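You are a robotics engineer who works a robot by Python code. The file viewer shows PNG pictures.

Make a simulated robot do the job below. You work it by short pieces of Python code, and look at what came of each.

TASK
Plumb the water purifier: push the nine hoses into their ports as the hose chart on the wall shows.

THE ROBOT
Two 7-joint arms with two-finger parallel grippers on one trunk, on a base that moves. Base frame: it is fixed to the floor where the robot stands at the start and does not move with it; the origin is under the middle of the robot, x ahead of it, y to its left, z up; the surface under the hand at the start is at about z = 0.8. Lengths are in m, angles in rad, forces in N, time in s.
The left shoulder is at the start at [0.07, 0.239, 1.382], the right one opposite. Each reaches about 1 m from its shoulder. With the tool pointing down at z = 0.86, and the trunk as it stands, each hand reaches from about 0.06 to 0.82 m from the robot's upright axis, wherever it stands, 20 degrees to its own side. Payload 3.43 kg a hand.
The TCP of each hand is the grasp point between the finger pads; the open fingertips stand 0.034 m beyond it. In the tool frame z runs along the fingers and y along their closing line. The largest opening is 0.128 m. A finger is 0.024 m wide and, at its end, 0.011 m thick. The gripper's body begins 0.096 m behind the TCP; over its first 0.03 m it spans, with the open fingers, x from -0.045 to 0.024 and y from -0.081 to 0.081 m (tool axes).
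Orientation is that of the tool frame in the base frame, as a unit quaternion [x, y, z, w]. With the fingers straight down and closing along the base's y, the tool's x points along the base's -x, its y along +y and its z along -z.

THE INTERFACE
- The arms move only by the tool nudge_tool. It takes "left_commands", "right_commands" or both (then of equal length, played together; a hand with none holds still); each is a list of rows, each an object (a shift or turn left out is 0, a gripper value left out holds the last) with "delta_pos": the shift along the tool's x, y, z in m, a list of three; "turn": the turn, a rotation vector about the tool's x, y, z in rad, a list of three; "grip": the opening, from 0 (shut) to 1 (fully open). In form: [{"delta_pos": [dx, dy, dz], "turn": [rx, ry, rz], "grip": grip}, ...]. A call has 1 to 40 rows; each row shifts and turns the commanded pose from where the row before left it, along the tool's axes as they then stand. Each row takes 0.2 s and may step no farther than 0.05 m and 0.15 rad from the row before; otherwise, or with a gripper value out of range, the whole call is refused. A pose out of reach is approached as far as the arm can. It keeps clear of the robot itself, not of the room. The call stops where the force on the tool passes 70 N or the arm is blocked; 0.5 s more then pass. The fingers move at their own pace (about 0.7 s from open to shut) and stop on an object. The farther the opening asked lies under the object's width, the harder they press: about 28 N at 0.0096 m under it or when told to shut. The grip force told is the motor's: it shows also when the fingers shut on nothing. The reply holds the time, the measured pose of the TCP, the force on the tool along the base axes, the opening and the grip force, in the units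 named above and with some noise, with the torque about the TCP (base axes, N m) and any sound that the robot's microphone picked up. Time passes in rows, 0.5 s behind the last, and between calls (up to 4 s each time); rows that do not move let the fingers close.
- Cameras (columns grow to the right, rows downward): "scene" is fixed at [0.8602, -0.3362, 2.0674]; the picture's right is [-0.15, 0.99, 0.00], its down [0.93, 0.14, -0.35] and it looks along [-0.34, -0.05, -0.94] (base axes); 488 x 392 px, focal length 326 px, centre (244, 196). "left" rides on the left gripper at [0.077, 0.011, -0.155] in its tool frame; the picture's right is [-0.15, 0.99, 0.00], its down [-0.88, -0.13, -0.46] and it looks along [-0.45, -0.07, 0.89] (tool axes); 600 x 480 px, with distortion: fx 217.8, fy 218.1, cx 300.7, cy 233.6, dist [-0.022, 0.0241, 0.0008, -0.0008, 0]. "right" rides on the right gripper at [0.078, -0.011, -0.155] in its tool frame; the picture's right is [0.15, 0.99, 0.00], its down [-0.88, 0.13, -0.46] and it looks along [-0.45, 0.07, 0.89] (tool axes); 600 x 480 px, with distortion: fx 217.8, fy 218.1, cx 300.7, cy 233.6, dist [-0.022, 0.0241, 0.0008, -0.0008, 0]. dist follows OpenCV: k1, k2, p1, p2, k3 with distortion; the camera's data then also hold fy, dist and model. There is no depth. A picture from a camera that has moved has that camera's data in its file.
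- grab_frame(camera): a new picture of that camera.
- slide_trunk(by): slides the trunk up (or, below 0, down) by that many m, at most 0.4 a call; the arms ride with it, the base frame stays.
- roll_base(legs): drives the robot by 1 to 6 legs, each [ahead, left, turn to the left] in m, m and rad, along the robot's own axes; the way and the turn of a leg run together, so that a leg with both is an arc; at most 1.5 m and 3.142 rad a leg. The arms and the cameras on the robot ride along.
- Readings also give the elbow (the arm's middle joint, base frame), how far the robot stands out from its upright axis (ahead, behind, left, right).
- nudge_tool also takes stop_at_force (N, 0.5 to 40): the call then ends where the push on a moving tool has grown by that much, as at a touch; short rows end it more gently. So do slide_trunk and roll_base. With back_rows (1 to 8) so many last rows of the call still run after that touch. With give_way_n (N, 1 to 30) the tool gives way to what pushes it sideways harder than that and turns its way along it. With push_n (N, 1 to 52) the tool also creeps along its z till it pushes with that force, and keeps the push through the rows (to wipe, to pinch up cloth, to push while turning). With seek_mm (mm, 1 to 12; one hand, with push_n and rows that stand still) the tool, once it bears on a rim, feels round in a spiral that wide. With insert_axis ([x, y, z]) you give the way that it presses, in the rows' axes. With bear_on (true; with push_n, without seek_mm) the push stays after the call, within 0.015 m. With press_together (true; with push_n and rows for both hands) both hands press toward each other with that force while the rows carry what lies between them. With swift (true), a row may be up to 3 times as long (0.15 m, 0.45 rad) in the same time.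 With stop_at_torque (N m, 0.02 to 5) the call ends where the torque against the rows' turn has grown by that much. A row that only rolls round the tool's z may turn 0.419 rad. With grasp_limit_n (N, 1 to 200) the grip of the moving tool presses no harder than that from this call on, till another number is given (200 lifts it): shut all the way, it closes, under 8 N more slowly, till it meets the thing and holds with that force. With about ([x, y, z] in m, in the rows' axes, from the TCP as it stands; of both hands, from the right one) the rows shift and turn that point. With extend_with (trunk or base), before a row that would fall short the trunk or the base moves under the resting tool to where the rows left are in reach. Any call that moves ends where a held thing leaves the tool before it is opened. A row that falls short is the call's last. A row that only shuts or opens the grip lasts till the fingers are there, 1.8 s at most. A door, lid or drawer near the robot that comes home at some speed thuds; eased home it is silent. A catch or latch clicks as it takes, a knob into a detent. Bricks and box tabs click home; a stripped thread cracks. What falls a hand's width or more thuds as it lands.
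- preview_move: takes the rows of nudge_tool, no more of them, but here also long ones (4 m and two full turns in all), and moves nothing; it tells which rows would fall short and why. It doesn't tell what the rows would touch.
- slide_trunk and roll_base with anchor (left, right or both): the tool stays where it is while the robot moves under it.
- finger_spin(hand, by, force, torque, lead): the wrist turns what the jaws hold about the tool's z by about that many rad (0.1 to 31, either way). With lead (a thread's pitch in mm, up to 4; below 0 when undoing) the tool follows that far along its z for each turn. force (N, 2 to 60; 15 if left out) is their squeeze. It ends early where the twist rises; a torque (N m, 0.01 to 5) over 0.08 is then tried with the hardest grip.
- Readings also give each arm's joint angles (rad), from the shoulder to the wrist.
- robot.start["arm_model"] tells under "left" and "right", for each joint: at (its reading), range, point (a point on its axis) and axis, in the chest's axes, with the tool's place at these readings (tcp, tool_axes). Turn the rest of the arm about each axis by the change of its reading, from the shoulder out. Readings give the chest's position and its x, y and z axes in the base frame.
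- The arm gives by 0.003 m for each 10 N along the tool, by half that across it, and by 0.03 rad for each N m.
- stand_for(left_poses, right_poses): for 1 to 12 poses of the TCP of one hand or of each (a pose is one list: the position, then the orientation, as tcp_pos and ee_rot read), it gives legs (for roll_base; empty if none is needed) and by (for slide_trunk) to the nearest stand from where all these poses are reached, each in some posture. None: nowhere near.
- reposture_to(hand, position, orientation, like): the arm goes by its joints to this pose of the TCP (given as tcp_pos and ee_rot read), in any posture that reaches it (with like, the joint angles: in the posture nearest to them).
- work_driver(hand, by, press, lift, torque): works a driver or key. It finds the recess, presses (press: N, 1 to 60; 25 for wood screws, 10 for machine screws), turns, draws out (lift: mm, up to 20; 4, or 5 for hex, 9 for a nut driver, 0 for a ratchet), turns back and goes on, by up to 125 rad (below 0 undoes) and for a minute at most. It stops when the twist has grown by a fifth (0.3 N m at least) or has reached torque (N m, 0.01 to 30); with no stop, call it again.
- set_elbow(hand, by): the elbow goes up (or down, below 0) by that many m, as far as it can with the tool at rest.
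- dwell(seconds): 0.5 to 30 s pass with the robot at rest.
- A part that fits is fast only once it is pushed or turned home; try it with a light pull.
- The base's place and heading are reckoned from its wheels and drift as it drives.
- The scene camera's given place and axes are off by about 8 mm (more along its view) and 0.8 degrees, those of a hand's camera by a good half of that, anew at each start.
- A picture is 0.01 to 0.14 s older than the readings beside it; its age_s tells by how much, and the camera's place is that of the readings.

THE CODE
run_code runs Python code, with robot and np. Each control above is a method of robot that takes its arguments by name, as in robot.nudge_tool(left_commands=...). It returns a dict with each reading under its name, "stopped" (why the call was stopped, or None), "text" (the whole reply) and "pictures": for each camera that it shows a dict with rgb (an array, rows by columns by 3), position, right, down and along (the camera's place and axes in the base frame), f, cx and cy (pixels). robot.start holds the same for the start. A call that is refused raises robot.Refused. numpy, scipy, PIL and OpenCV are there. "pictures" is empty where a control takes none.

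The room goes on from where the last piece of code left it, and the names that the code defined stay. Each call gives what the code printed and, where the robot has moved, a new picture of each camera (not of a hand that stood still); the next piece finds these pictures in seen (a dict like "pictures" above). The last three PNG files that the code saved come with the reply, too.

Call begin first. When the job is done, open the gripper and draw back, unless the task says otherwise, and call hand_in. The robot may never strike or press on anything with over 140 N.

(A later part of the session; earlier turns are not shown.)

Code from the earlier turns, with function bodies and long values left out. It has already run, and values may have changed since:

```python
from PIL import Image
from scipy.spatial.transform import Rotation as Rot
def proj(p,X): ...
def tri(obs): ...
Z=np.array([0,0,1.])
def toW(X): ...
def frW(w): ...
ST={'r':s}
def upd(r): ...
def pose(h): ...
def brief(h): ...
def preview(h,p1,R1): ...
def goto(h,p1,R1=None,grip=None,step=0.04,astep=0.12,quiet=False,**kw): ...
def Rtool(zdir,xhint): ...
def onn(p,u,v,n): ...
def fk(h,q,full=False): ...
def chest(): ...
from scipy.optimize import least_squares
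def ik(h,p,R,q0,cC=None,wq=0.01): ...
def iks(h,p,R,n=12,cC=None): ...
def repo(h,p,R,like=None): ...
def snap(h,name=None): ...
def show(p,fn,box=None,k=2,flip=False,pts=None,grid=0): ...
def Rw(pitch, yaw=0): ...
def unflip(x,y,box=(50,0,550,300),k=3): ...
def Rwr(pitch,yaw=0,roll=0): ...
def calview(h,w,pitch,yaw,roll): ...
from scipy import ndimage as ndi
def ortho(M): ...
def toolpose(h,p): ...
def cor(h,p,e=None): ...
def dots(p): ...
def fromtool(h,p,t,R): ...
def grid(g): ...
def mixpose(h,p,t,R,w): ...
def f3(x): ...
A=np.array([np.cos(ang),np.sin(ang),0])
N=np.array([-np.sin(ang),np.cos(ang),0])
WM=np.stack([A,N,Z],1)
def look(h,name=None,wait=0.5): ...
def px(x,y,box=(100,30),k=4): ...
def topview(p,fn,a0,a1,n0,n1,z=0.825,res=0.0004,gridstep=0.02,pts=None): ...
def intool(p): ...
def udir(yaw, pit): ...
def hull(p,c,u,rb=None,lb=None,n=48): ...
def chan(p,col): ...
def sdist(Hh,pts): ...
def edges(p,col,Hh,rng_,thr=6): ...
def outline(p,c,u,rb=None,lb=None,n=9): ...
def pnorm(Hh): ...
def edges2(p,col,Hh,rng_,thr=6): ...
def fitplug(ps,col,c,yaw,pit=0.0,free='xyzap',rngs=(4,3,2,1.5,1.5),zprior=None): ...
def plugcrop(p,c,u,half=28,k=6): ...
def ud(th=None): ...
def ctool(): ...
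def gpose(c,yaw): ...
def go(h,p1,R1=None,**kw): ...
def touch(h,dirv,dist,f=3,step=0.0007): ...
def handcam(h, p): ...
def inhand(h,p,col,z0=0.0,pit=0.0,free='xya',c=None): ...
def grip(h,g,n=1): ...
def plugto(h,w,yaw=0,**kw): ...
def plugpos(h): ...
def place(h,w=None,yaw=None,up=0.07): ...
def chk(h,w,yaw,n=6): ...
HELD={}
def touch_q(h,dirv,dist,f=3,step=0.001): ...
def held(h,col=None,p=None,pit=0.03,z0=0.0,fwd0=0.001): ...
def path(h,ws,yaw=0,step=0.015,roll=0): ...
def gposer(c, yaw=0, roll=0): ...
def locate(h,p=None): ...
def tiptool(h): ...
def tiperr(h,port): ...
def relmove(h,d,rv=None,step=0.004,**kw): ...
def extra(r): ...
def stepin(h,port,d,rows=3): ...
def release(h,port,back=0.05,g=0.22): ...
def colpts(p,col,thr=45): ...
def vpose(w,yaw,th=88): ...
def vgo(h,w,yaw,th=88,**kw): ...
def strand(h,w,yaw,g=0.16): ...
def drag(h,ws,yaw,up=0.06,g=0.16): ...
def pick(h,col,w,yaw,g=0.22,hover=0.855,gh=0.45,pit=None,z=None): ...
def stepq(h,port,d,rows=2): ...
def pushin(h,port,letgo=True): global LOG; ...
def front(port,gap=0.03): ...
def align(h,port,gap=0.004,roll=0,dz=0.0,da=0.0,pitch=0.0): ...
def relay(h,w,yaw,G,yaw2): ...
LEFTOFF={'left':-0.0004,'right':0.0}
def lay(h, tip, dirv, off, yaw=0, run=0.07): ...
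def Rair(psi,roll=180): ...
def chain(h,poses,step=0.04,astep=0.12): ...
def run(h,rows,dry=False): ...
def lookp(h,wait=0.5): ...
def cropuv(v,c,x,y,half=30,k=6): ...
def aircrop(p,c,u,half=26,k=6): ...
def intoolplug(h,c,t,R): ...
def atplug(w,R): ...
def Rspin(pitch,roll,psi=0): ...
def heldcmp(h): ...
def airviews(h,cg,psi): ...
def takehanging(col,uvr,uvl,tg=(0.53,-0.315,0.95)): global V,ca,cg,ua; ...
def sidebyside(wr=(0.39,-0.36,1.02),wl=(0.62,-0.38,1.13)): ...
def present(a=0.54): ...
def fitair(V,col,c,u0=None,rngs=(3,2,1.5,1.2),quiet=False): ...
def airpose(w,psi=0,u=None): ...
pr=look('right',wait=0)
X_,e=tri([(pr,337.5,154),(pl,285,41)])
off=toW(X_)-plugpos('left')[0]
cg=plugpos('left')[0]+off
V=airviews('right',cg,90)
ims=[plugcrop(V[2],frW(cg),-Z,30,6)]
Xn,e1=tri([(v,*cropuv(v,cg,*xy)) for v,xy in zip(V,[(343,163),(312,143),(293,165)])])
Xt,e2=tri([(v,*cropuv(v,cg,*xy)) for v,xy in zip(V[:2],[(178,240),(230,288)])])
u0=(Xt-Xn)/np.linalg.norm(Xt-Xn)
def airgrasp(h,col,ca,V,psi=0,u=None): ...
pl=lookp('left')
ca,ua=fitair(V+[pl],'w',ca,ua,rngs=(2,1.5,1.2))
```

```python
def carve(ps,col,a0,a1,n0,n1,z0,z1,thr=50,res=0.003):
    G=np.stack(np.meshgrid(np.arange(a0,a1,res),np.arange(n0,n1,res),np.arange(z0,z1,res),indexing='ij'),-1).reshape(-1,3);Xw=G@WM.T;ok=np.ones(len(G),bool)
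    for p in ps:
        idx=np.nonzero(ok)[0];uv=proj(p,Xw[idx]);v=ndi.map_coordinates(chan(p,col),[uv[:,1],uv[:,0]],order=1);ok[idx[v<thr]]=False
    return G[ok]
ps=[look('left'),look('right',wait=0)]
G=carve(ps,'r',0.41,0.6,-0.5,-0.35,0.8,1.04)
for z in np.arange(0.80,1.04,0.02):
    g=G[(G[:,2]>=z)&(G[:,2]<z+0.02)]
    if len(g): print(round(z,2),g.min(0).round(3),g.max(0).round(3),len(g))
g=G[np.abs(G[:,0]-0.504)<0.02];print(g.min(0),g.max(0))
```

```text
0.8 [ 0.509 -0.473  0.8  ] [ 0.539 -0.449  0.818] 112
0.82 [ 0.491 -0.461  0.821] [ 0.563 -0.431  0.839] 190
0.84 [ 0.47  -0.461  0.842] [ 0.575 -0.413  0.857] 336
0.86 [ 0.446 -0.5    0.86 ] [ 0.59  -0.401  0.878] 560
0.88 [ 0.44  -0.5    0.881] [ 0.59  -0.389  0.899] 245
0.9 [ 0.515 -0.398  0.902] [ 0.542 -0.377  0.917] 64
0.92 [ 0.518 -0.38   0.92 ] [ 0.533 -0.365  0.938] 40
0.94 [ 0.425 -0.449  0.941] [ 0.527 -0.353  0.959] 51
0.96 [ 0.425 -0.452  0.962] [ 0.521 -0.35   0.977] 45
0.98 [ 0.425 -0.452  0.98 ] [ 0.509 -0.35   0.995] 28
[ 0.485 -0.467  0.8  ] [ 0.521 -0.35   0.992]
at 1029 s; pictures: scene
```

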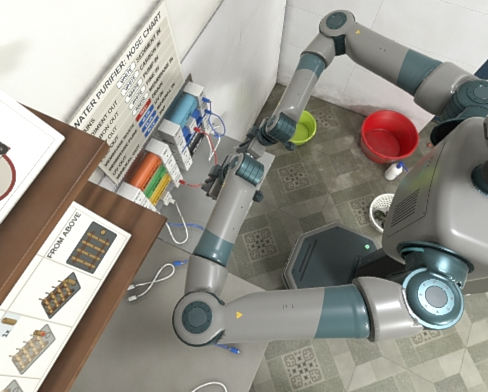

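```python
path('left',[[0.66,-0.35,1.07]],step=0.02)
path('right',[[0.45,-0.34,0.99,0,5]],step=0.02)
path('left',[[0.72,-0.37,1.02]],step=0.02)
path('right',[[0.51,-0.37,0.96,0,8],[0.508,-0.44,0.92,0,8],[0.504,-0.465,0.882,0,8]],step=0.015)
align('right','PUMP_OUT',roll=8);ok=pushin('right','PUMP_OUT');print(ok)
if ok:
    path('right',[[0.51,-0.40,1.02,0,5],[0.48,-0.31,1.08,0,0],[0.28,-0.28,1.12]],step=0.03)
    path('left',[[0.62,-0.40,1.02],front('FINE_IN')],step=0.02)
    align('left','FINE_IN');print(pushin('left','FINE_IN'))
    plugto('left',[0.60,-0.40,1.10],0,quiet=True);plugto('left',[0.62,-0.36,1.08],-10,grip=1.0,quiet=True);p=look('left');show(p,'a.png',(120,20,480,300),3,True)
```

```text
left W [ 0.6611 -0.3325  1.0984] z [ 0.0033 -0.4996 -0.8663] x [ 0.006   0.8663 -0.4995] F [-0.3  0.1  0. ] w 0.0122 gf 28.0 t 1030.1 stop None
right W [ 0.451  -0.3223  1.0195] z [-0.074 -0.498 -0.864] x [-0.044   0.8672 -0.496 ] F [ 0.1 -0.3 -0.8] w 0.0126 gf 27.8 t 1031.0 stop None
left W [ 0.7184 -0.3536  1.0506] z [ 0.0063 -0.4981 -0.8671] x [-0.0007  0.8671 -0.4981] F [-0.6 -0.2 -0.3] w 0.0122 gf 27.6 t 1033.0 stop None
right W [ 0.5087 -0.4472  0.9102] z [-0.1183 -0.5049 -0.8551] x [-0.0777  0.8632 -0.4989] F [-0.3  0.1 -0.2] w 0.0126 gf 28.2 t 1036.8 stop None
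  align [([1.2, 28.2, 6.0], 0), ([-0.7, 3.2, -0.2], 0), ([-0.4, 2.8, 0.2], 0)]
  first touch [ 1.4 -1.   0.8] [0.7 2.2 1.5] []
  push [(np.float64(-1.2), [-1.0, 5.0, 2.0]), (np.float64(-0.7), [1.0, 8.0, 2.0]), (np.float64(-2.0), [1.0, 9.0, 1.0]), (np.float64(-2.9), [-0.0, 11.0, 3.0]), (np.float64(-3.4), [-1.0, 12.0, 2.0]), (np.float64(-6.7), [-0.0, 9.0, 1.0], ['heard: snap']), (np.float64(-7.3), [0.0, 11.0, -0.0]), (np.float64(-7.2), [-3.0, 14.0, 0.0]), (np.float64(-7.5), [-2.0, 18.0, 1.0])]
  pull [(np.float64(-7.4), [1.0, -0.0, -2.0]), (np.float64(-7.6), [3.0, -5.0, -4.0])] True
  again [(np.float64(-7.3), [3.0, 0.0, -3.0]), (np.float64(-7.5), [1.0, 6.0, -2.0])]
True
right W [ 0.2758 -0.2636  1.1498] z [ 0.0039 -0.4962 -0.8682] x [-0.0042  0.8682 -0.4962] F [ 0.3  0.5 -0.1] w 0.029 gf 0.0 t 1062.8 stop None
left W [ 0.5856 -0.4445  1.0453] z [ 0.0005 -0.5003 -0.8659] x [-0.0051  0.8658 -0.5003] F [-0.4 -0.4 -0.4] w 0.0122 gf 28.5 t 1066.3 stop None
  align [([0.9, 28.7, -0.7], 3), ([0.3, 4.1, 0.3], 4)]
  first touch [ 0.  -4.9  0.4] [ 0.5  0.8 -1.9] []
  push [(np.float64(-5.0), [0.0, 6.0, -2.0]), (np.float64(-5.3), [1.0, 8.0, -1.0]), (np.float64(-5.9), [2.0, 9.0, -3.0]), (np.float64(-6.6), [2.0, 11.0, -2.0]), (np.float64(-9.4), [2.0, 9.0, -2.0], ['heard: snap']), (np.float64(-10.5), [2.0, 10.0, -2.0]), (np.float64(-10.5), [1.0, 13.0, -0.0]), (np.float64(-10.5), [1.0, 15.0, -2.0])]
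  pull [(np.float64(-10.5), [-0.0, -1.0, -3.0]), (np.float64(-10.5), [0.0, -3.0, -3.0])] True
  again [(np.float64(-10.5), [1.0, -1.0, -1.0]), (np.float64(-10.5), [-1.0, 4.0, -1.0])]
True
at 1090 s; pictures: scene, right, left, a.png
```

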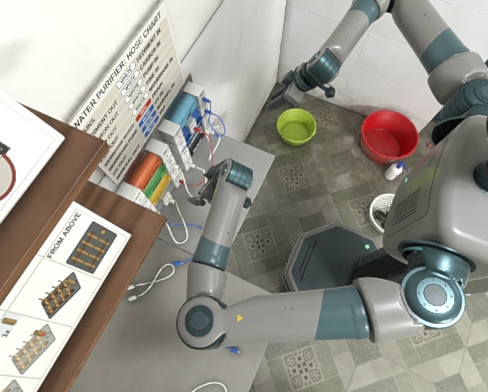

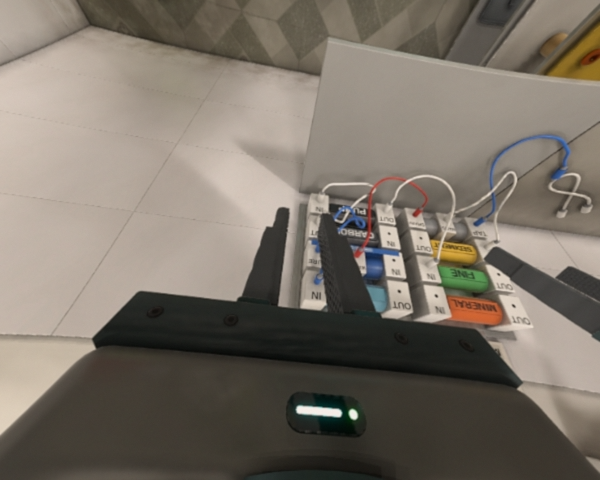

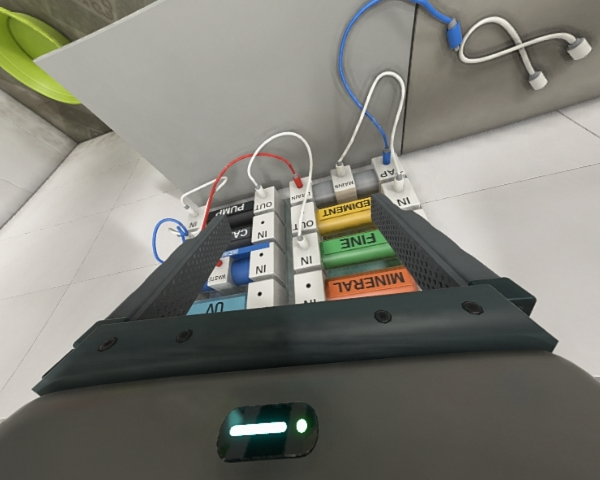

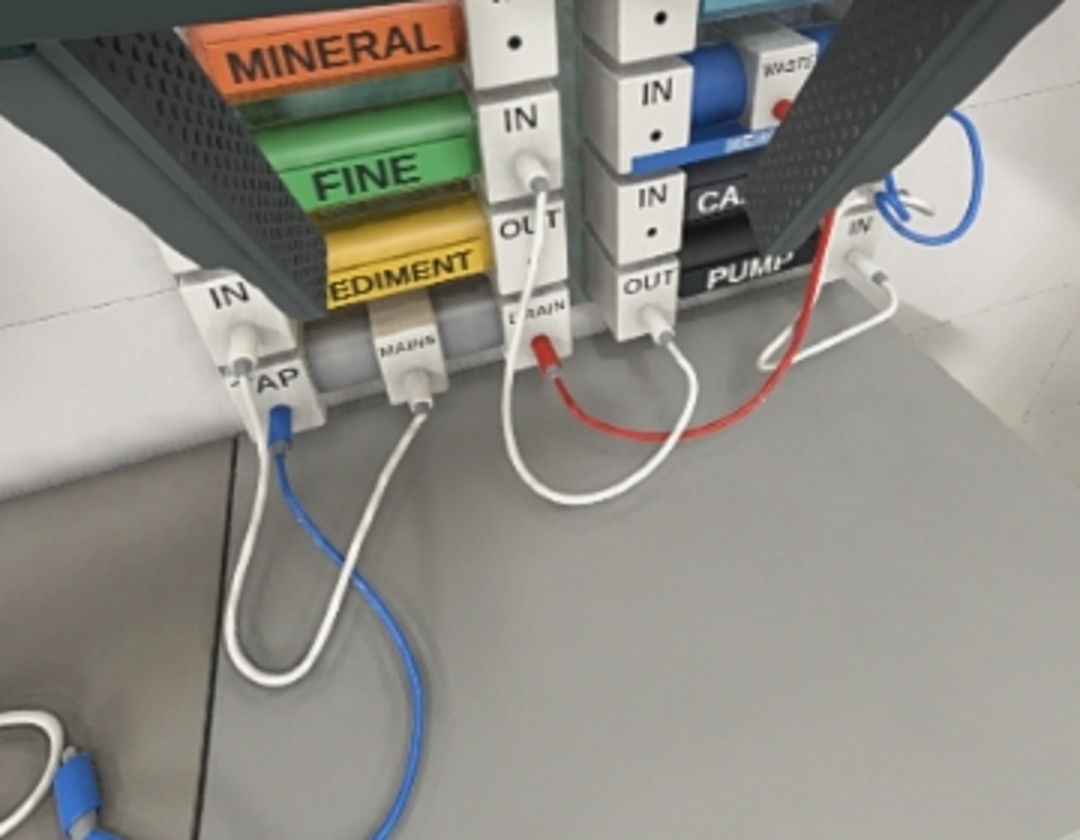

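```python
path('left',[[0.85,-0.28,0.98,10],[1.02,-0.35,0.90,30],[1.04,-0.47,0.86,35]],step=0.035);grip('left',0.6)
print(ST['r']['left_joint angles'],toW(ST['r']['left_elbow']))
p=look('left');topview(p,'a.png',0.84,1.12,-0.55,-0.34,z=0.806,res=0.0004)
```

```text
left W [ 1.029  -0.4575  0.891 ] z [ 0.2884 -0.4161 -0.8624] x [-0.4953  0.706  -0.5063] F [-1.2  0.1  0.3] w 0.1282 gf 0.0 t 1094.7 stop None
left W [ 1.0311 -0.4573  0.892 ] z [ 0.2898 -0.4127 -0.8635] x [-0.4952  0.7074 -0.5043] F [0. 0. 0.] w 0.0766 gf 0.1 t 1096.5 stop None
[1.145, 0.794, -1.616, 1.119, 0.88, -0.887, 1.274] [ 1.0341 -0.0613  1.2477]
at 1097 s; pictures: scene, left, a.png
```

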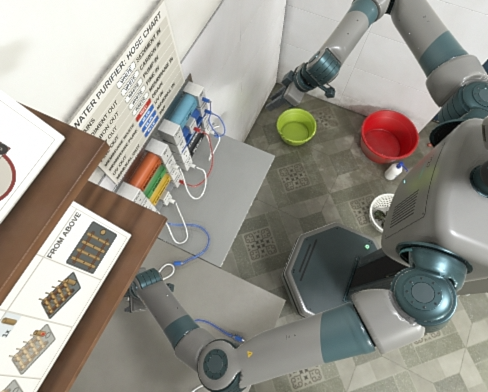

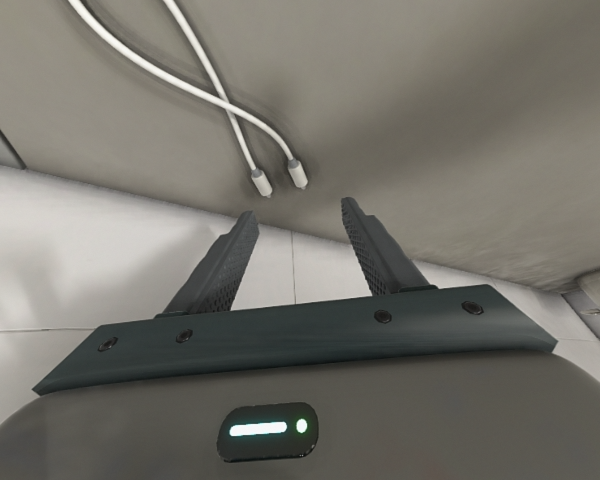

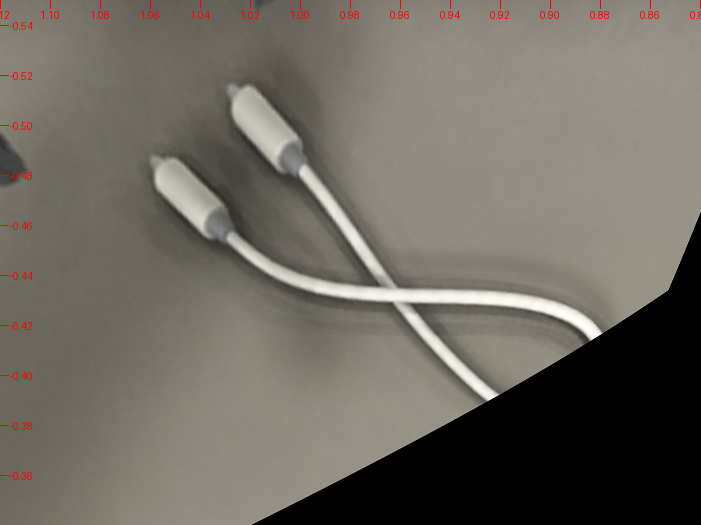

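```python
if pick('left','w',np.array([1.044,-0.472]),38):
    HELD['left']['left']=LEFTOFF['left']
    path('left',[[1.02,-0.45,0.90,20],[1.0,-0.37,0.93,10],[0.99,-0.275,0.96,0],[0.99,-0.27,1.12,0],[0.97,-0.25,1.26,-10]],step=0.012)
    present()
```

```text
seen [ 1.0423 -0.4702  0.8065] 46.1 0.08 54
seen [ 1.0422 -0.4691  0.8065] 45.5 0.16 49
touch z 0.8058 left -0.4 fwd 0.8 yaw 0.1 0.13 41 True
left W [ 1.0298 -0.4567  0.8509] z [ 0.3575 -0.3481 -0.8666] x [-0.619   0.6065 -0.499 ] F [-0.2  0.2 -0.4] w 0.0126 gf 28.1 t 1105.2 stop None
held left -0.7 fwd 1.7 0.19 33
left W [ 0.972  -0.2323  1.2885] z [-0.0899 -0.4919 -0.866 ] x [ 0.149   0.8531 -0.5   ] F [ 0.1 -0.1 -0.1] w 0.0126 gf 27.9 t 1117.1 stop None
left W [ 0.5398 -0.3535  1.3183] z [ 0.0024 -0.5076 -0.8616] x [ 0.0033  0.8616 -0.5076] F [-0.2  0.2  0.2] w 0.0126 gf 28.5 t 1125.5 stop None
at 1132 s; pictures: scene, right, left, pick.png
```

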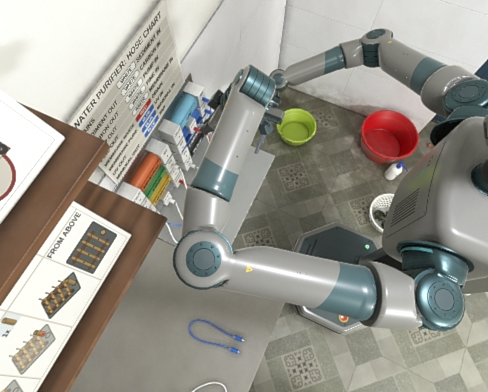

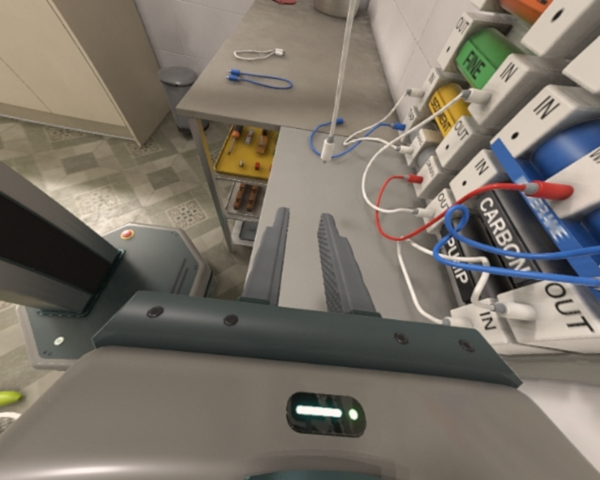

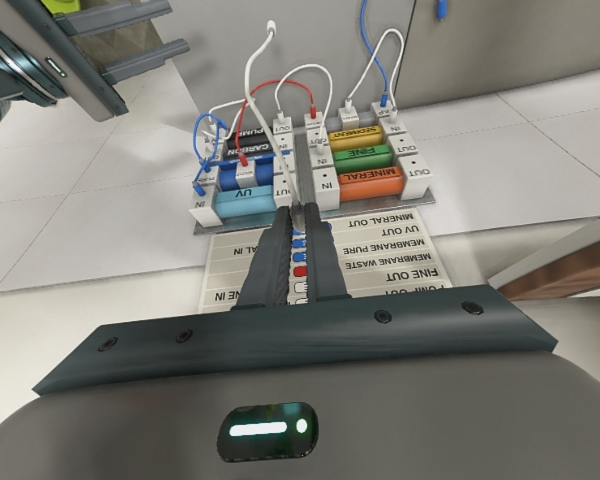

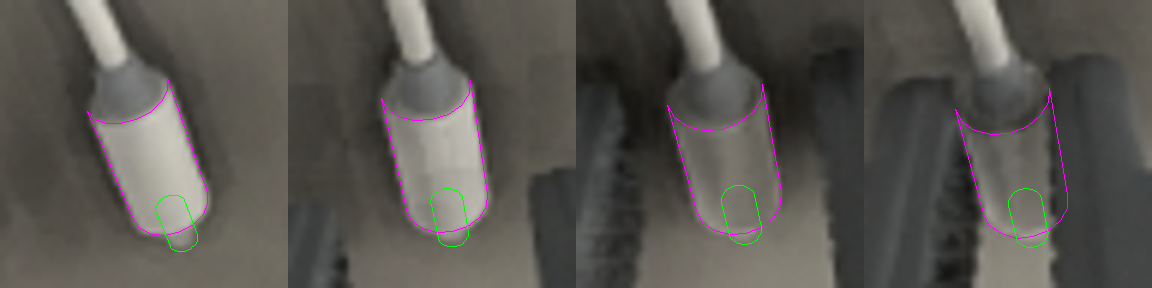

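```python
def takehanging(col,uvr,uvl,tg=(0.53,-0.295,0.96)):
    global V,cg,ca,ua
    pl=look('left',wait=0);pr=look('right',wait=0)
    X_,e=tri([(pr,*uvr),(pl,*uvl)]);print(toW(X_),e);off=toW(X_)-plugpos('left')[0]
    if max(e)>0.004: return False
    path('left',[np.array(tg)-off],step=0.006);upd(robot.dwell(seconds=2))
    cg=plugpos('left')[0]+off;V=airviews('right',cg,90);ca,ua=fitair(V,col,frW(cg),rngs=(4,3,2,1.5,1.2))
    Image.fromarray(np.hstack([aircrop(v,ca,ua) for v in V])).save('a.png')
    if np.linalg.norm(toW(ca)-cg)>0.007 or ua@-Z<np.cos(np.radians(3.5)): print('check the fit');return False
    return airgrasp('right',col,ca,V,85)
if takehanging('w',(327.5,151),(272,27)): sidebyside(wr=(0.44,-0.32,1.0),wl=(0.64,-0.33,1.11))
```

```text
[ 0.5271 -0.3239  0.946 ] [0.0007, 0.0007]
left W [ 0.5418 -0.3248  1.3316] z [ 0.0039 -0.5    -0.866 ] x [-0.0071  0.866  -0.5   ] F [-0.1  0.7 -0.3] w 0.0126 gf 28.0 t 1133.4 stop None
[1, 2, 3]
air [ 0.531  -0.2963  0.963 ] tilt a,n [ 0.4 -0.5] 0.18 0.13 155
air [ 0.531  -0.2963  0.963 ] tilt a,n [ 1.1 -0.6] 0.17 0.13 182
{'fwd': -0.6, 'up': 0.7, 'left': 0.9} 3
{'fwd': 0.1, 'up': 1.9, 'left': 0.4} 3
air [ 0.5309 -0.2963  0.963 ] tilt a,n [ 1.9 -0.4] 0.16 0.14 198
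lean in hand -0.6
right W [ 0.5044 -0.2943  0.9811] z [ 0.8734 -0.0766 -0.481 ] x [ 0.4802 -0.0299  0.8766] F [ 0.1  1.  -0.3] w 0.0124 gf 28.1 t 1147.0 stop None
{'fwd': 0.1, 'up': np.float64(1.7)}
left W [ 0.6386 -0.3116  1.1388] z [-0.003  -0.4994 -0.8664] x [ 0.0014  0.8664 -0.4994] F [-0.1 -1.  -0.4] w 0.0126 gf 27.8 t 1151.8 stop None
right W [ 0.4402 -0.3029  1.0304] z [-0.0061 -0.4948 -0.869 ] x [-0.0011  0.869  -0.4948] F [1.  0.  0.4] w 0.0124 gf 28.1 t 1157.9 stop None
at 1158 s; pictures: scene, right, left, a.png, pick.png, b.png
```

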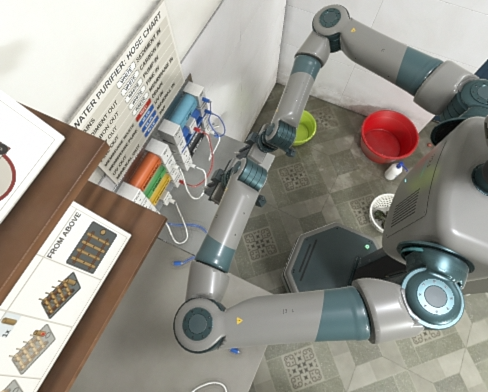

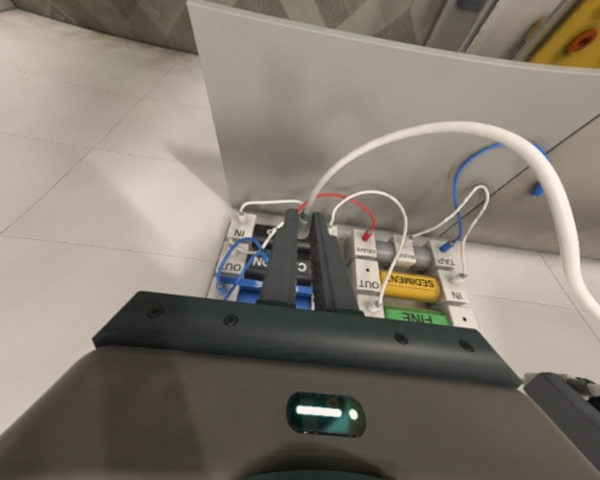

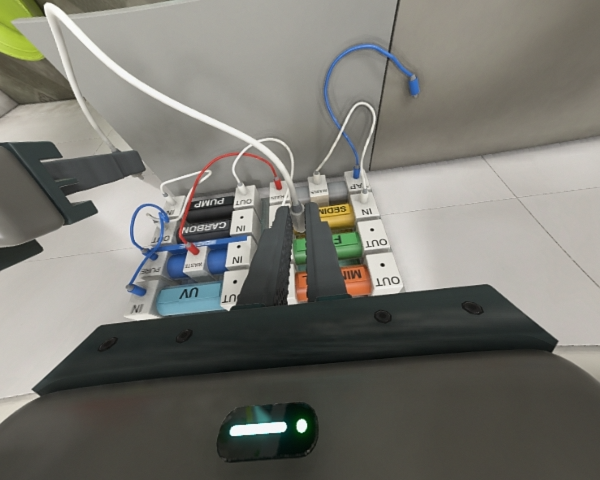

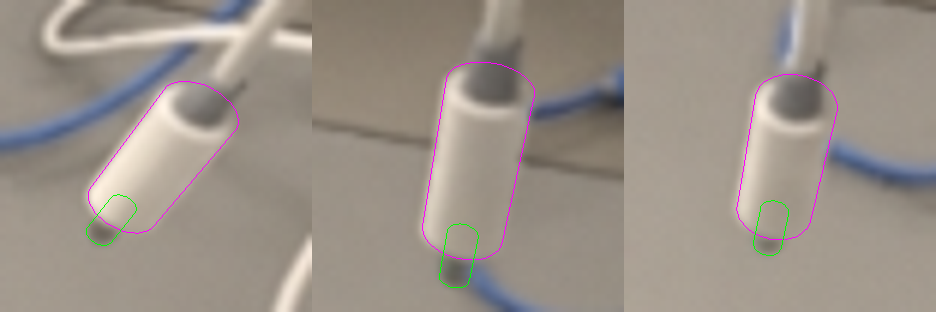

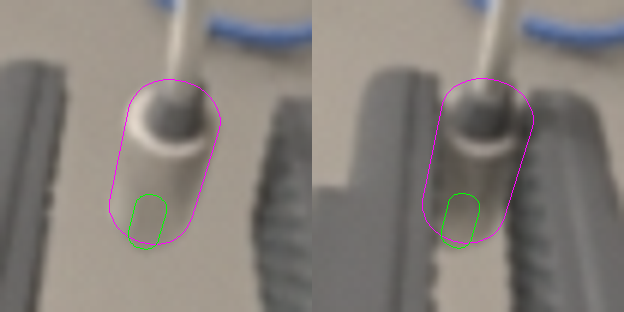

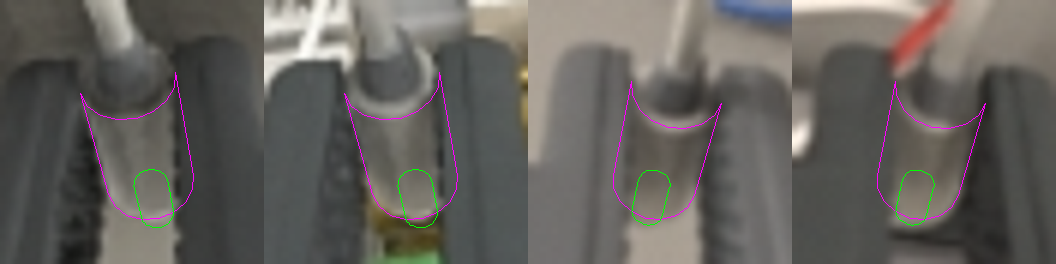

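```python
path('left',[[0.70,-0.31,1.06]],step=0.02)
path('right',[[0.51,-0.36,1.0,0,-15],[0.54,-0.44,0.965,0,-35],[0.572,-0.468,0.95,0,-35]],step=0.015)
print(ST['r']['right_joint angles'])
align('right','SED_OUT',roll=-35);brief('right')
p=look('left');show(p,'a.png',(150,80,330,260),5,True)
```

```text
left W [ 0.6983 -0.293   1.0911] z [-0.0014 -0.5004 -0.8658] x [ 0.0018  0.8658 -0.5004] F [-0.2  0.3 -0.9] w 0.0126 gf 27.8 t 1159.5 stop None
right W [ 0.5547 -0.4513  0.9747] z [ 0.5006 -0.5001 -0.7066] x [ 0.282   0.8659 -0.4131] F [-0.  -0.3  0.1] w 0.0124 gf 28.1 t 1163.1 stop None
[1.244, 0.349, -1.703, 1.414, 0.833, -0.581, 1.592]
  align [([-13.3, 24.2, 5.1], 3), ([0.6, 4.6, -0.4], 3)]
right W [ 0.5685 -0.4711  0.9676] z [ 0.4977 -0.5006 -0.7083] x [ 0.2824  0.8656 -0.4134] F [-1.   0.6  0.1] w 0.0124 gf 27.8 t 1165.5 stop None
at 1166 s; pictures: scene, right, left, a.png
```

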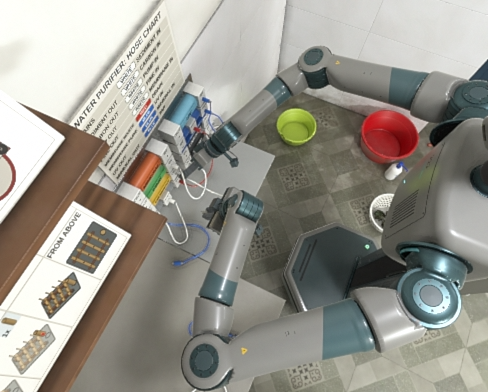

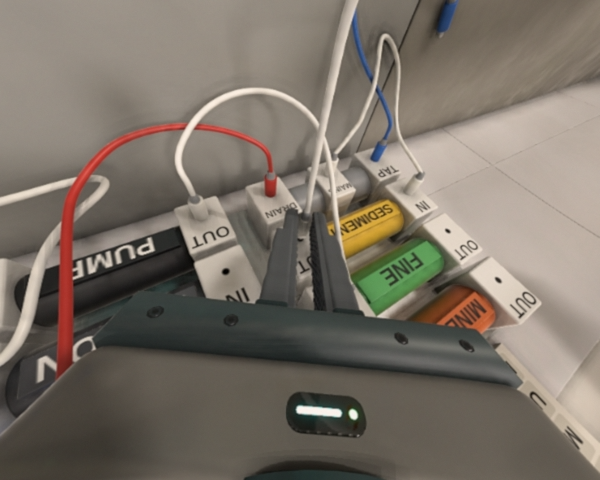

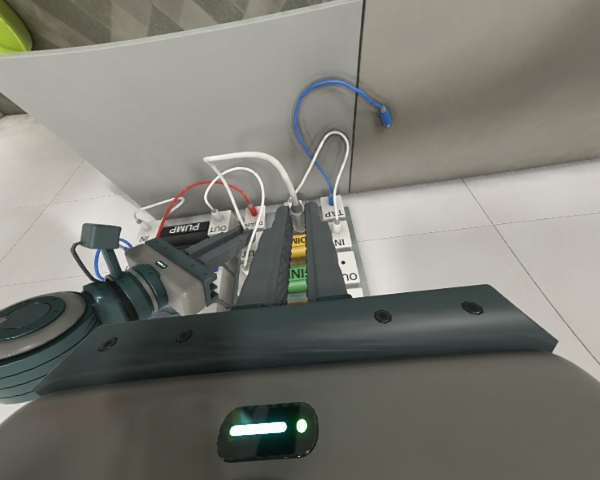

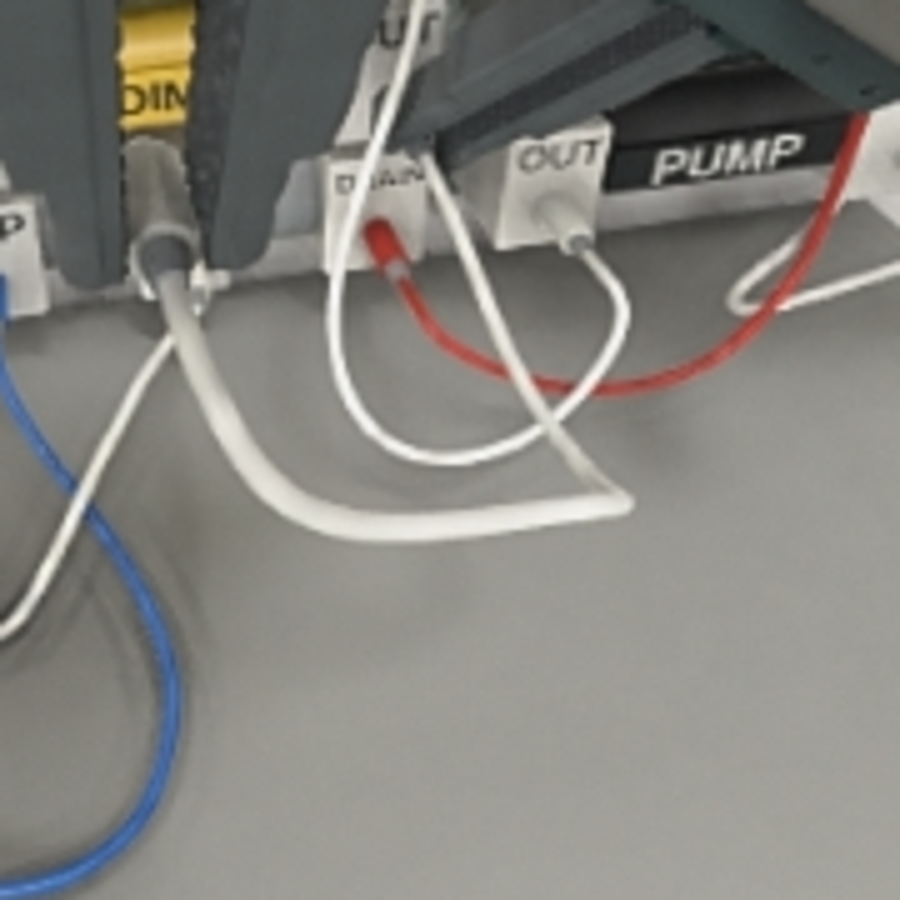

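```python
ok=pushin('right','SED_OUT');print(ok)
if ok:
    path('right',[[0.52,-0.41,1.02,0,-25],[0.45,-0.34,1.10,0,0],[0.27,-0.28,1.12]],step=0.025)
    path('left',[[0.60,-0.32,1.06],[0.51,-0.35,1.02],[0.504,-0.43,0.97],front('CARB_IN')],step=0.015)
    align('left','CARB_IN');print(pushin('left','CARB_IN'))
    plugto('left',[0.51,-0.40,1.08],0,quiet=True);plugto('left',[0.60,-0.34,1.10],-10,grip=1.0,quiet=True);p=look('left');show(p,'a.png',(120,0,480,280),3,True)
```

```text
first touch [ 0.7 -2.6 -0.7] [-1.   2.8  0.3] []
  push [(np.float64(-2.7), [0.0, 5.0, 0.0]), (np.float64(-2.6), [-1.0, 6.0, 2.0]), (np.float64(-3.2), [-1.0, 9.0, 3.0]), (np.float64(-3.8), [-3.0, 10.0, 2.0]), (np.float64(-4.6), [-1.0, 9.0, 1.0]), (np.float64(-8.0), [-1.0, 8.0, 2.0], ['heard: snap']), (np.float64(-8.5), [-1.0, 11.0, 2.0]), (np.float64(-8.5), [-1.0, 13.0, 3.0]), (np.float64(-8.5), [-2.0, 17.0, 3.0])]
  pull [(np.float64(-8.2), [2.0, -2.0, 0.0]), (np.float64(-8.1), [2.0, -5.0, -1.0])] True
  again [(np.float64(-8.4), [2.0, -1.0, -3.0]), (np.float64(-8.4), [3.0, 2.0, -1.0]), (np.float64(-8.3), [2.0, 7.0, -1.0])]
True
right W [ 0.268  -0.2626  1.1484] z [-0.0007 -0.4967 -0.8679] x [ 0.002   0.8679 -0.4967] F [ 0.5  0.1 -0.6] w 0.0276 gf 0.0 t 1191.1 stop None
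left W [ 0.5024 -0.4453  0.9774] z [-0.0018 -0.498  -0.8672] x [ 0.0017  0.8672 -0.498 ] F [ 0.1 -0.3 -0.1] w 0.0126 gf 27.8 t 1196.3 stop None
  align [([-2.1, 29.7, 2.0], 0), ([-0.1, 3.0, 0.1], 0)]
  first touch [ 0.1 -3.7 -0.4] [-0.2  1.   0.5] []
  push [(np.float64(-3.7), [1.0, 2.0, -0.0]), (np.float64(-3.6), [2.0, 6.0, 1.0]), (np.float64(-4.6), [2.0, 8.0, -0.0]), (np.float64(-5.7), [2.0, 10.0, 1.0]), (np.float64(-5.6), [2.0, 11.0, 2.0]), (np.float64(-9.5), [0.0, 8.0, 1.0], ['heard: snap']), (np.float64(-9.8), [2.0, 11.0, 2.0]), (np.float64(-10.4), [1.0, 14.0, 2.0]), (np.float64(-9.9), [3.0, 17.0, 2.0])]
  pull [(np.float64(-10.3), [0.0, 0.0, 0.0]), (np.float64(-9.4), [-0.0, -3.0, 1.0])] True
  again [(np.float64(-9.8), [1.0, 1.0, 2.0]), (np.float64(-9.9), [2.0, 8.0, 1.0])]
True
at 1220 s; pictures: scene, right, left, a.png
```

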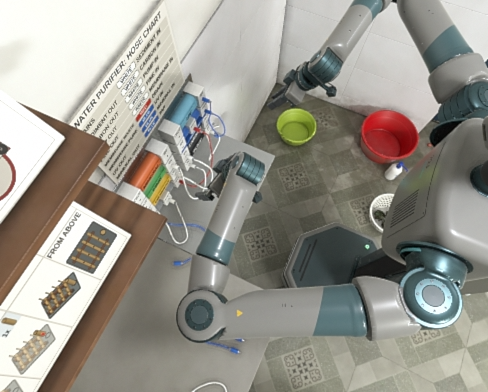

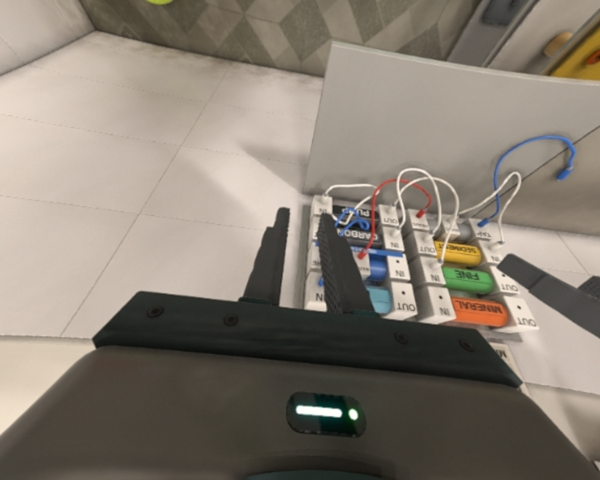

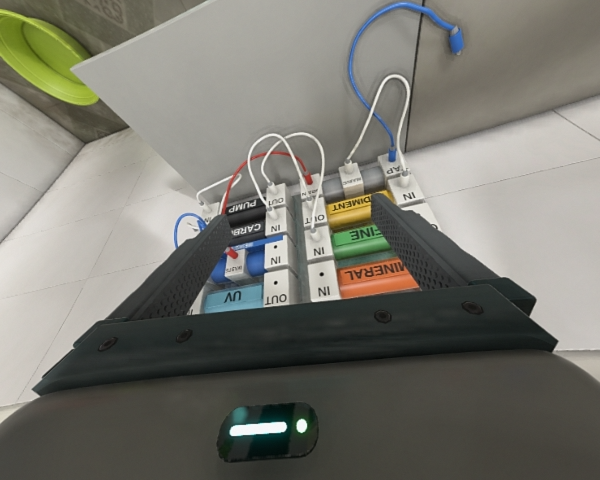

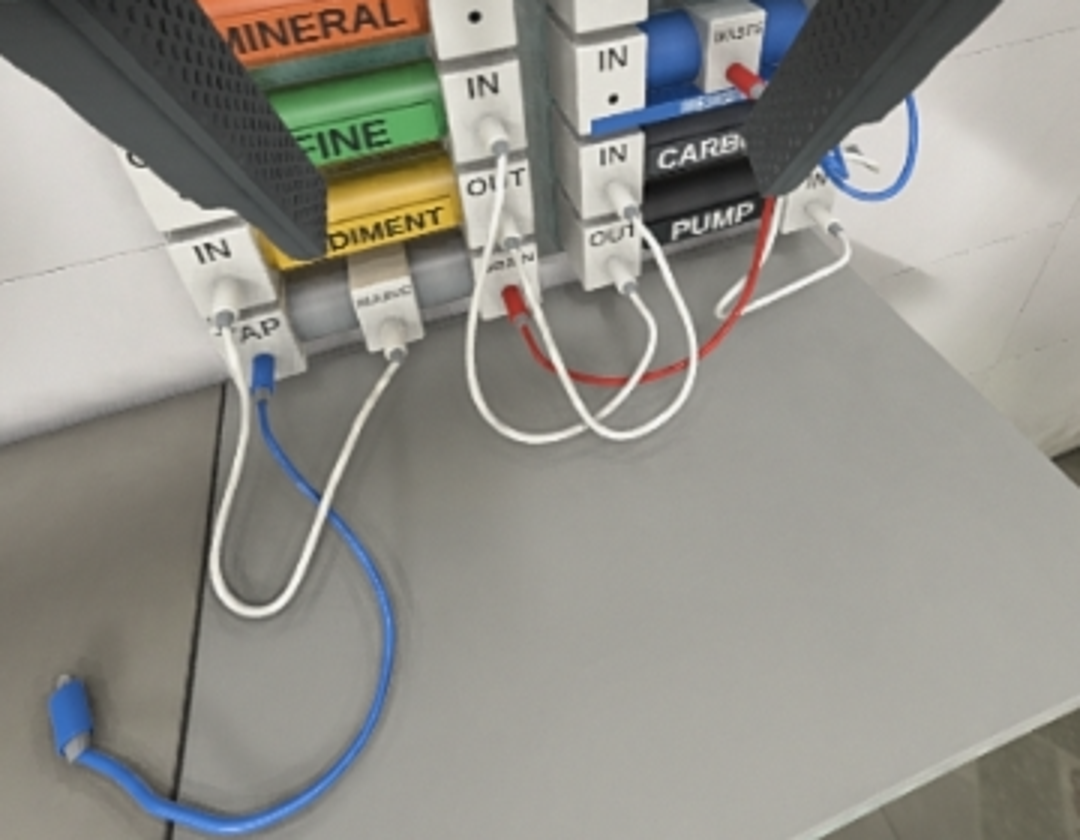

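```python
path('left',[[0.85,-0.25,1.03,0],[1.20,-0.17,0.92,15]],step=0.04)
p=look('left');topview(p,'a.png',1.08,1.36,-0.24,0.0,z=0.804,res=0.0004);print(ST['r']['left_joint angles'])
```

```text
left W [ 1.1972 -0.1554  0.9498] z [ 0.1221 -0.4813 -0.868 ] x [-0.2186  0.8401 -0.4965] F [ 0.4 -0.3 -0.5] w 0.128 gf 0.2 t 1224.3 stop None
[0.948, 1.607, -1.634, 1.752, 0.963, -0.461, 0.826]
at 1225 s; pictures: scene, left, a.png
```

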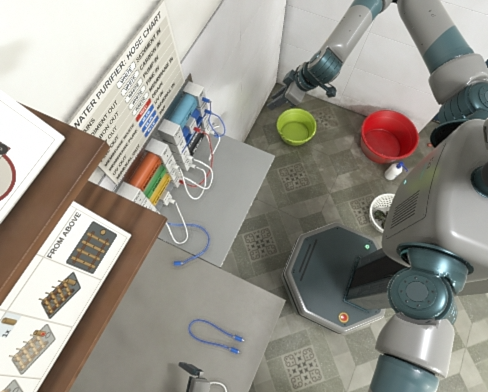

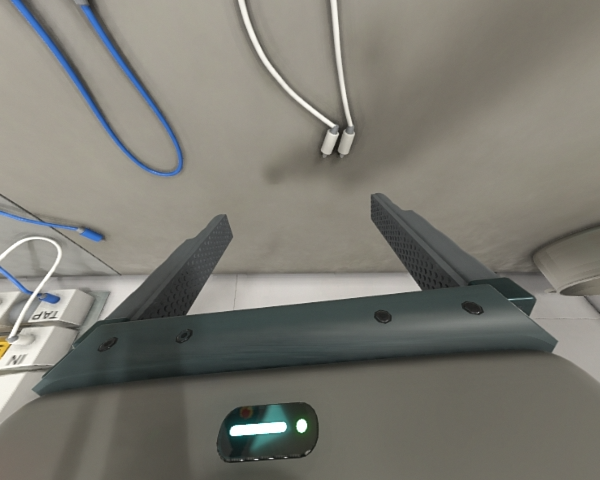

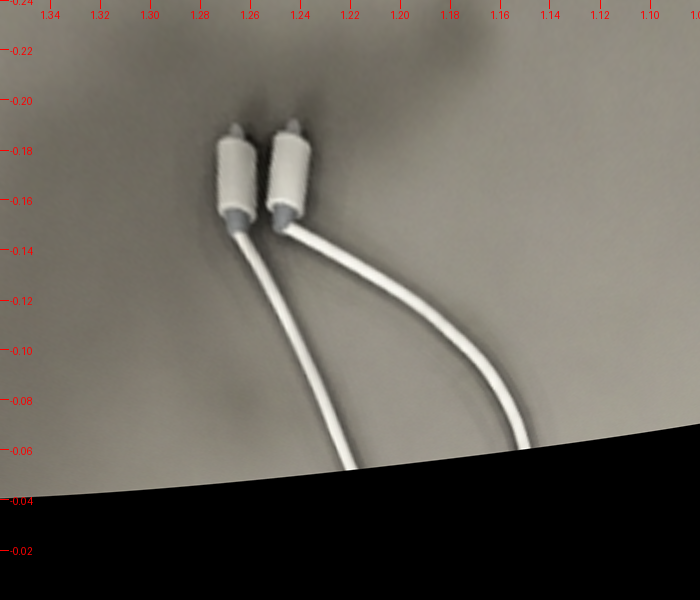

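```python
strand('left',[1.20,-0.122],55)
drag('left',[[1.195,-0.122,0.807],[1.12,-0.135,0.804,20]],55)
plugto('left',[1.21,-0.18,0.90],15,grip=0.9,quiet=True)
p=look('left');topview(p,'a.png',1.08,1.36,-0.24,-0.04,z=0.806,res=0.0004)
```

```text
left W [ 1.1996 -0.1217  0.8344] z [ 0.0235 -0.0178 -0.9996] x [-0.8181  0.5743 -0.0295] F [-1.  -0.3  0.8] w 0.0042 gf 11.0 t 1233.3 stop None
at 1241 s; pictures: scene, left, a.png
```

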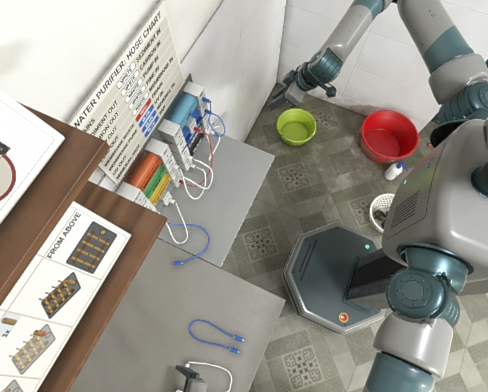

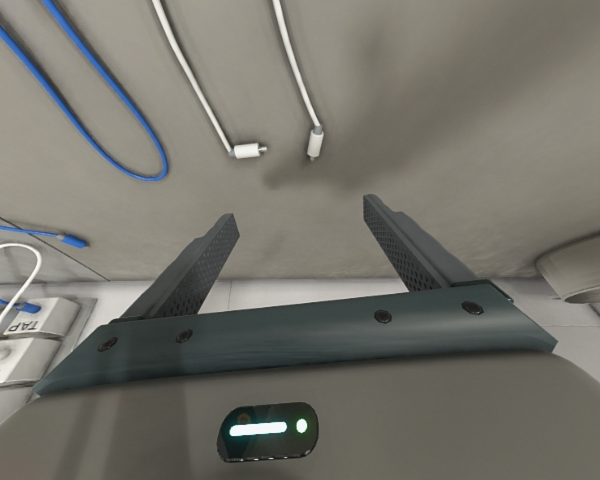

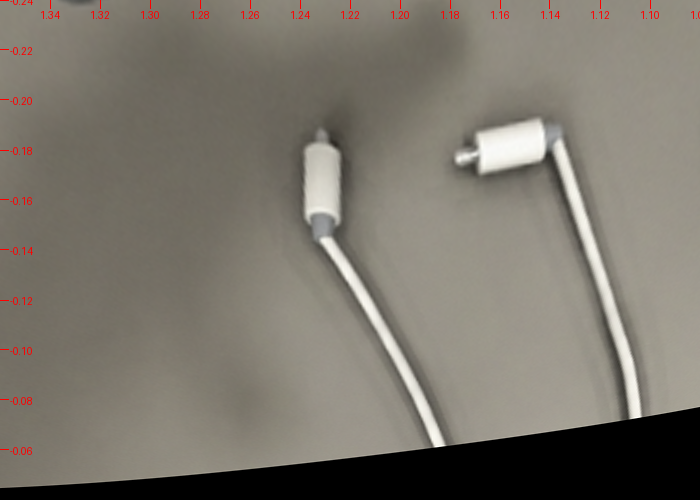

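```python
if pick('left','w',np.array([1.231,-0.167]),0):
    HELD['left']['left']=LEFTOFF['left']
    path('left',[[1.21,-0.18,0.92,0],[1.17,-0.21,1.10,0],[1.13,-0.22,1.25,0]],step=0.012)
    present()
```

```text
seen [ 1.2316 -0.1644  0.8065] 0.1 0.14 49
seen [ 1.2317 -0.164   0.8065] 0.8 0.14 49
touch z 0.8068 left -0.2 fwd 0.3 yaw 0.5 0.06 37 True
left W [ 1.2319 -0.1467  0.8497] z [ 0.0032 -0.4973 -0.8676] x [-0.0061  0.8675 -0.4973] F [-0.6  0.1 -0.1] w 0.0128 gf 28.1 t 1249.8 stop None
held left 0.1 fwd 0.6 0.22 18
left W [ 1.1294 -0.2032  1.2802] z [ 0.0027 -0.4976 -0.8674] x [-0.0045  0.8674 -0.4976] F [-0.4 -0.3  0. ] w 0.0128 gf 28.1 t 1258.4 stop None
left W [ 0.5387 -0.351   1.3206] z [-0.0007 -0.5094 -0.8605] x [-0.0004  0.8605 -0.5094] F [ 0.6 -0.9 -1.6] w 0.0128 gf 27.6 t 1269.5 stop None
at 1277 s; pictures: scene, right, left, pick.png
```

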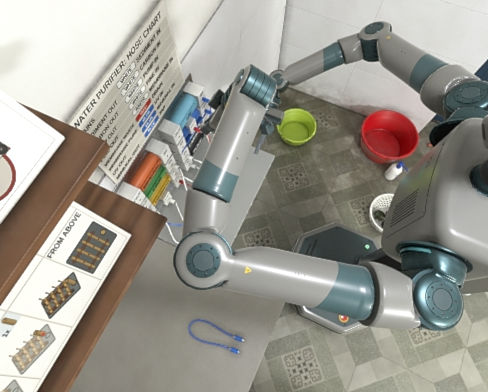

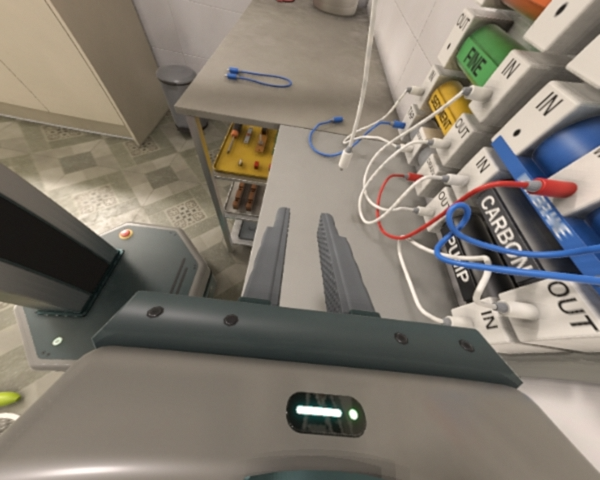

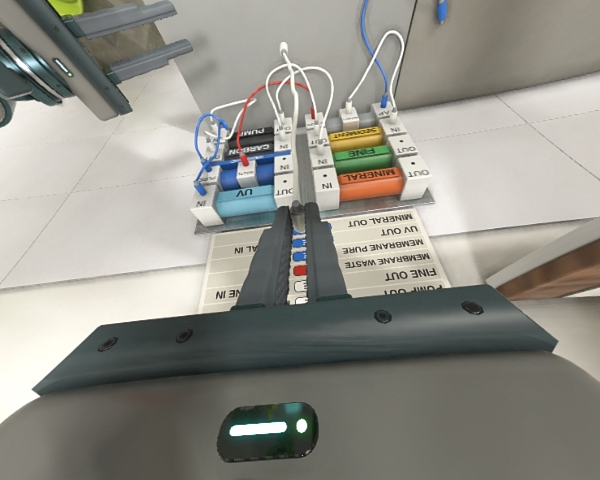

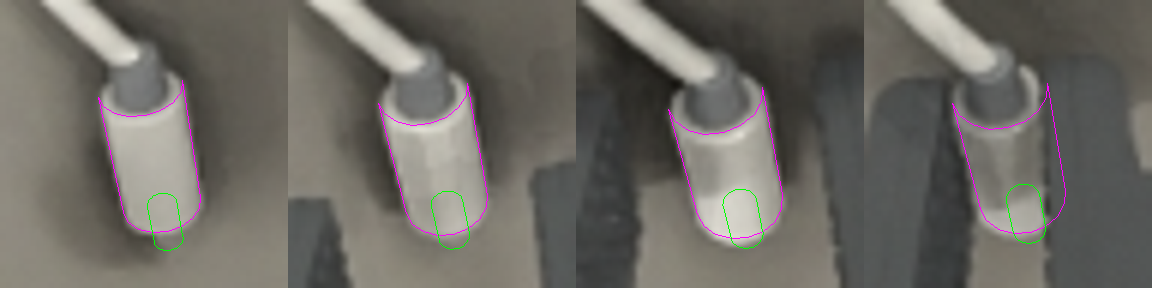

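```python
HELD['left']['fwd']=0.0018
if takehanging('w',(345,160),(283.5,48),tg=(0.53,-0.28,0.965)): sidebyside(wr=(0.45,-0.31,1.04),wl=(0.65,-0.32,1.12))
```

```text
[ 0.5367 -0.3554  0.9247] [0.0009, 0.0009]
left W [ 0.534  -0.2764  1.361 ] z [ 0.0036 -0.4973 -0.8676] x [ 0.0031  0.8676 -0.4973] F [ 0.1 -0.1 -0.8] w 0.0128 gf 27.7 t 1279.9 stop None
[0, 0, 1]
air [ 0.5407 -0.2829  0.9611] tilt a,n [-0.4  0. ] 0.42 0.12 75
check the fit
at 1288 s; pictures: scene, right, left, a.png
```

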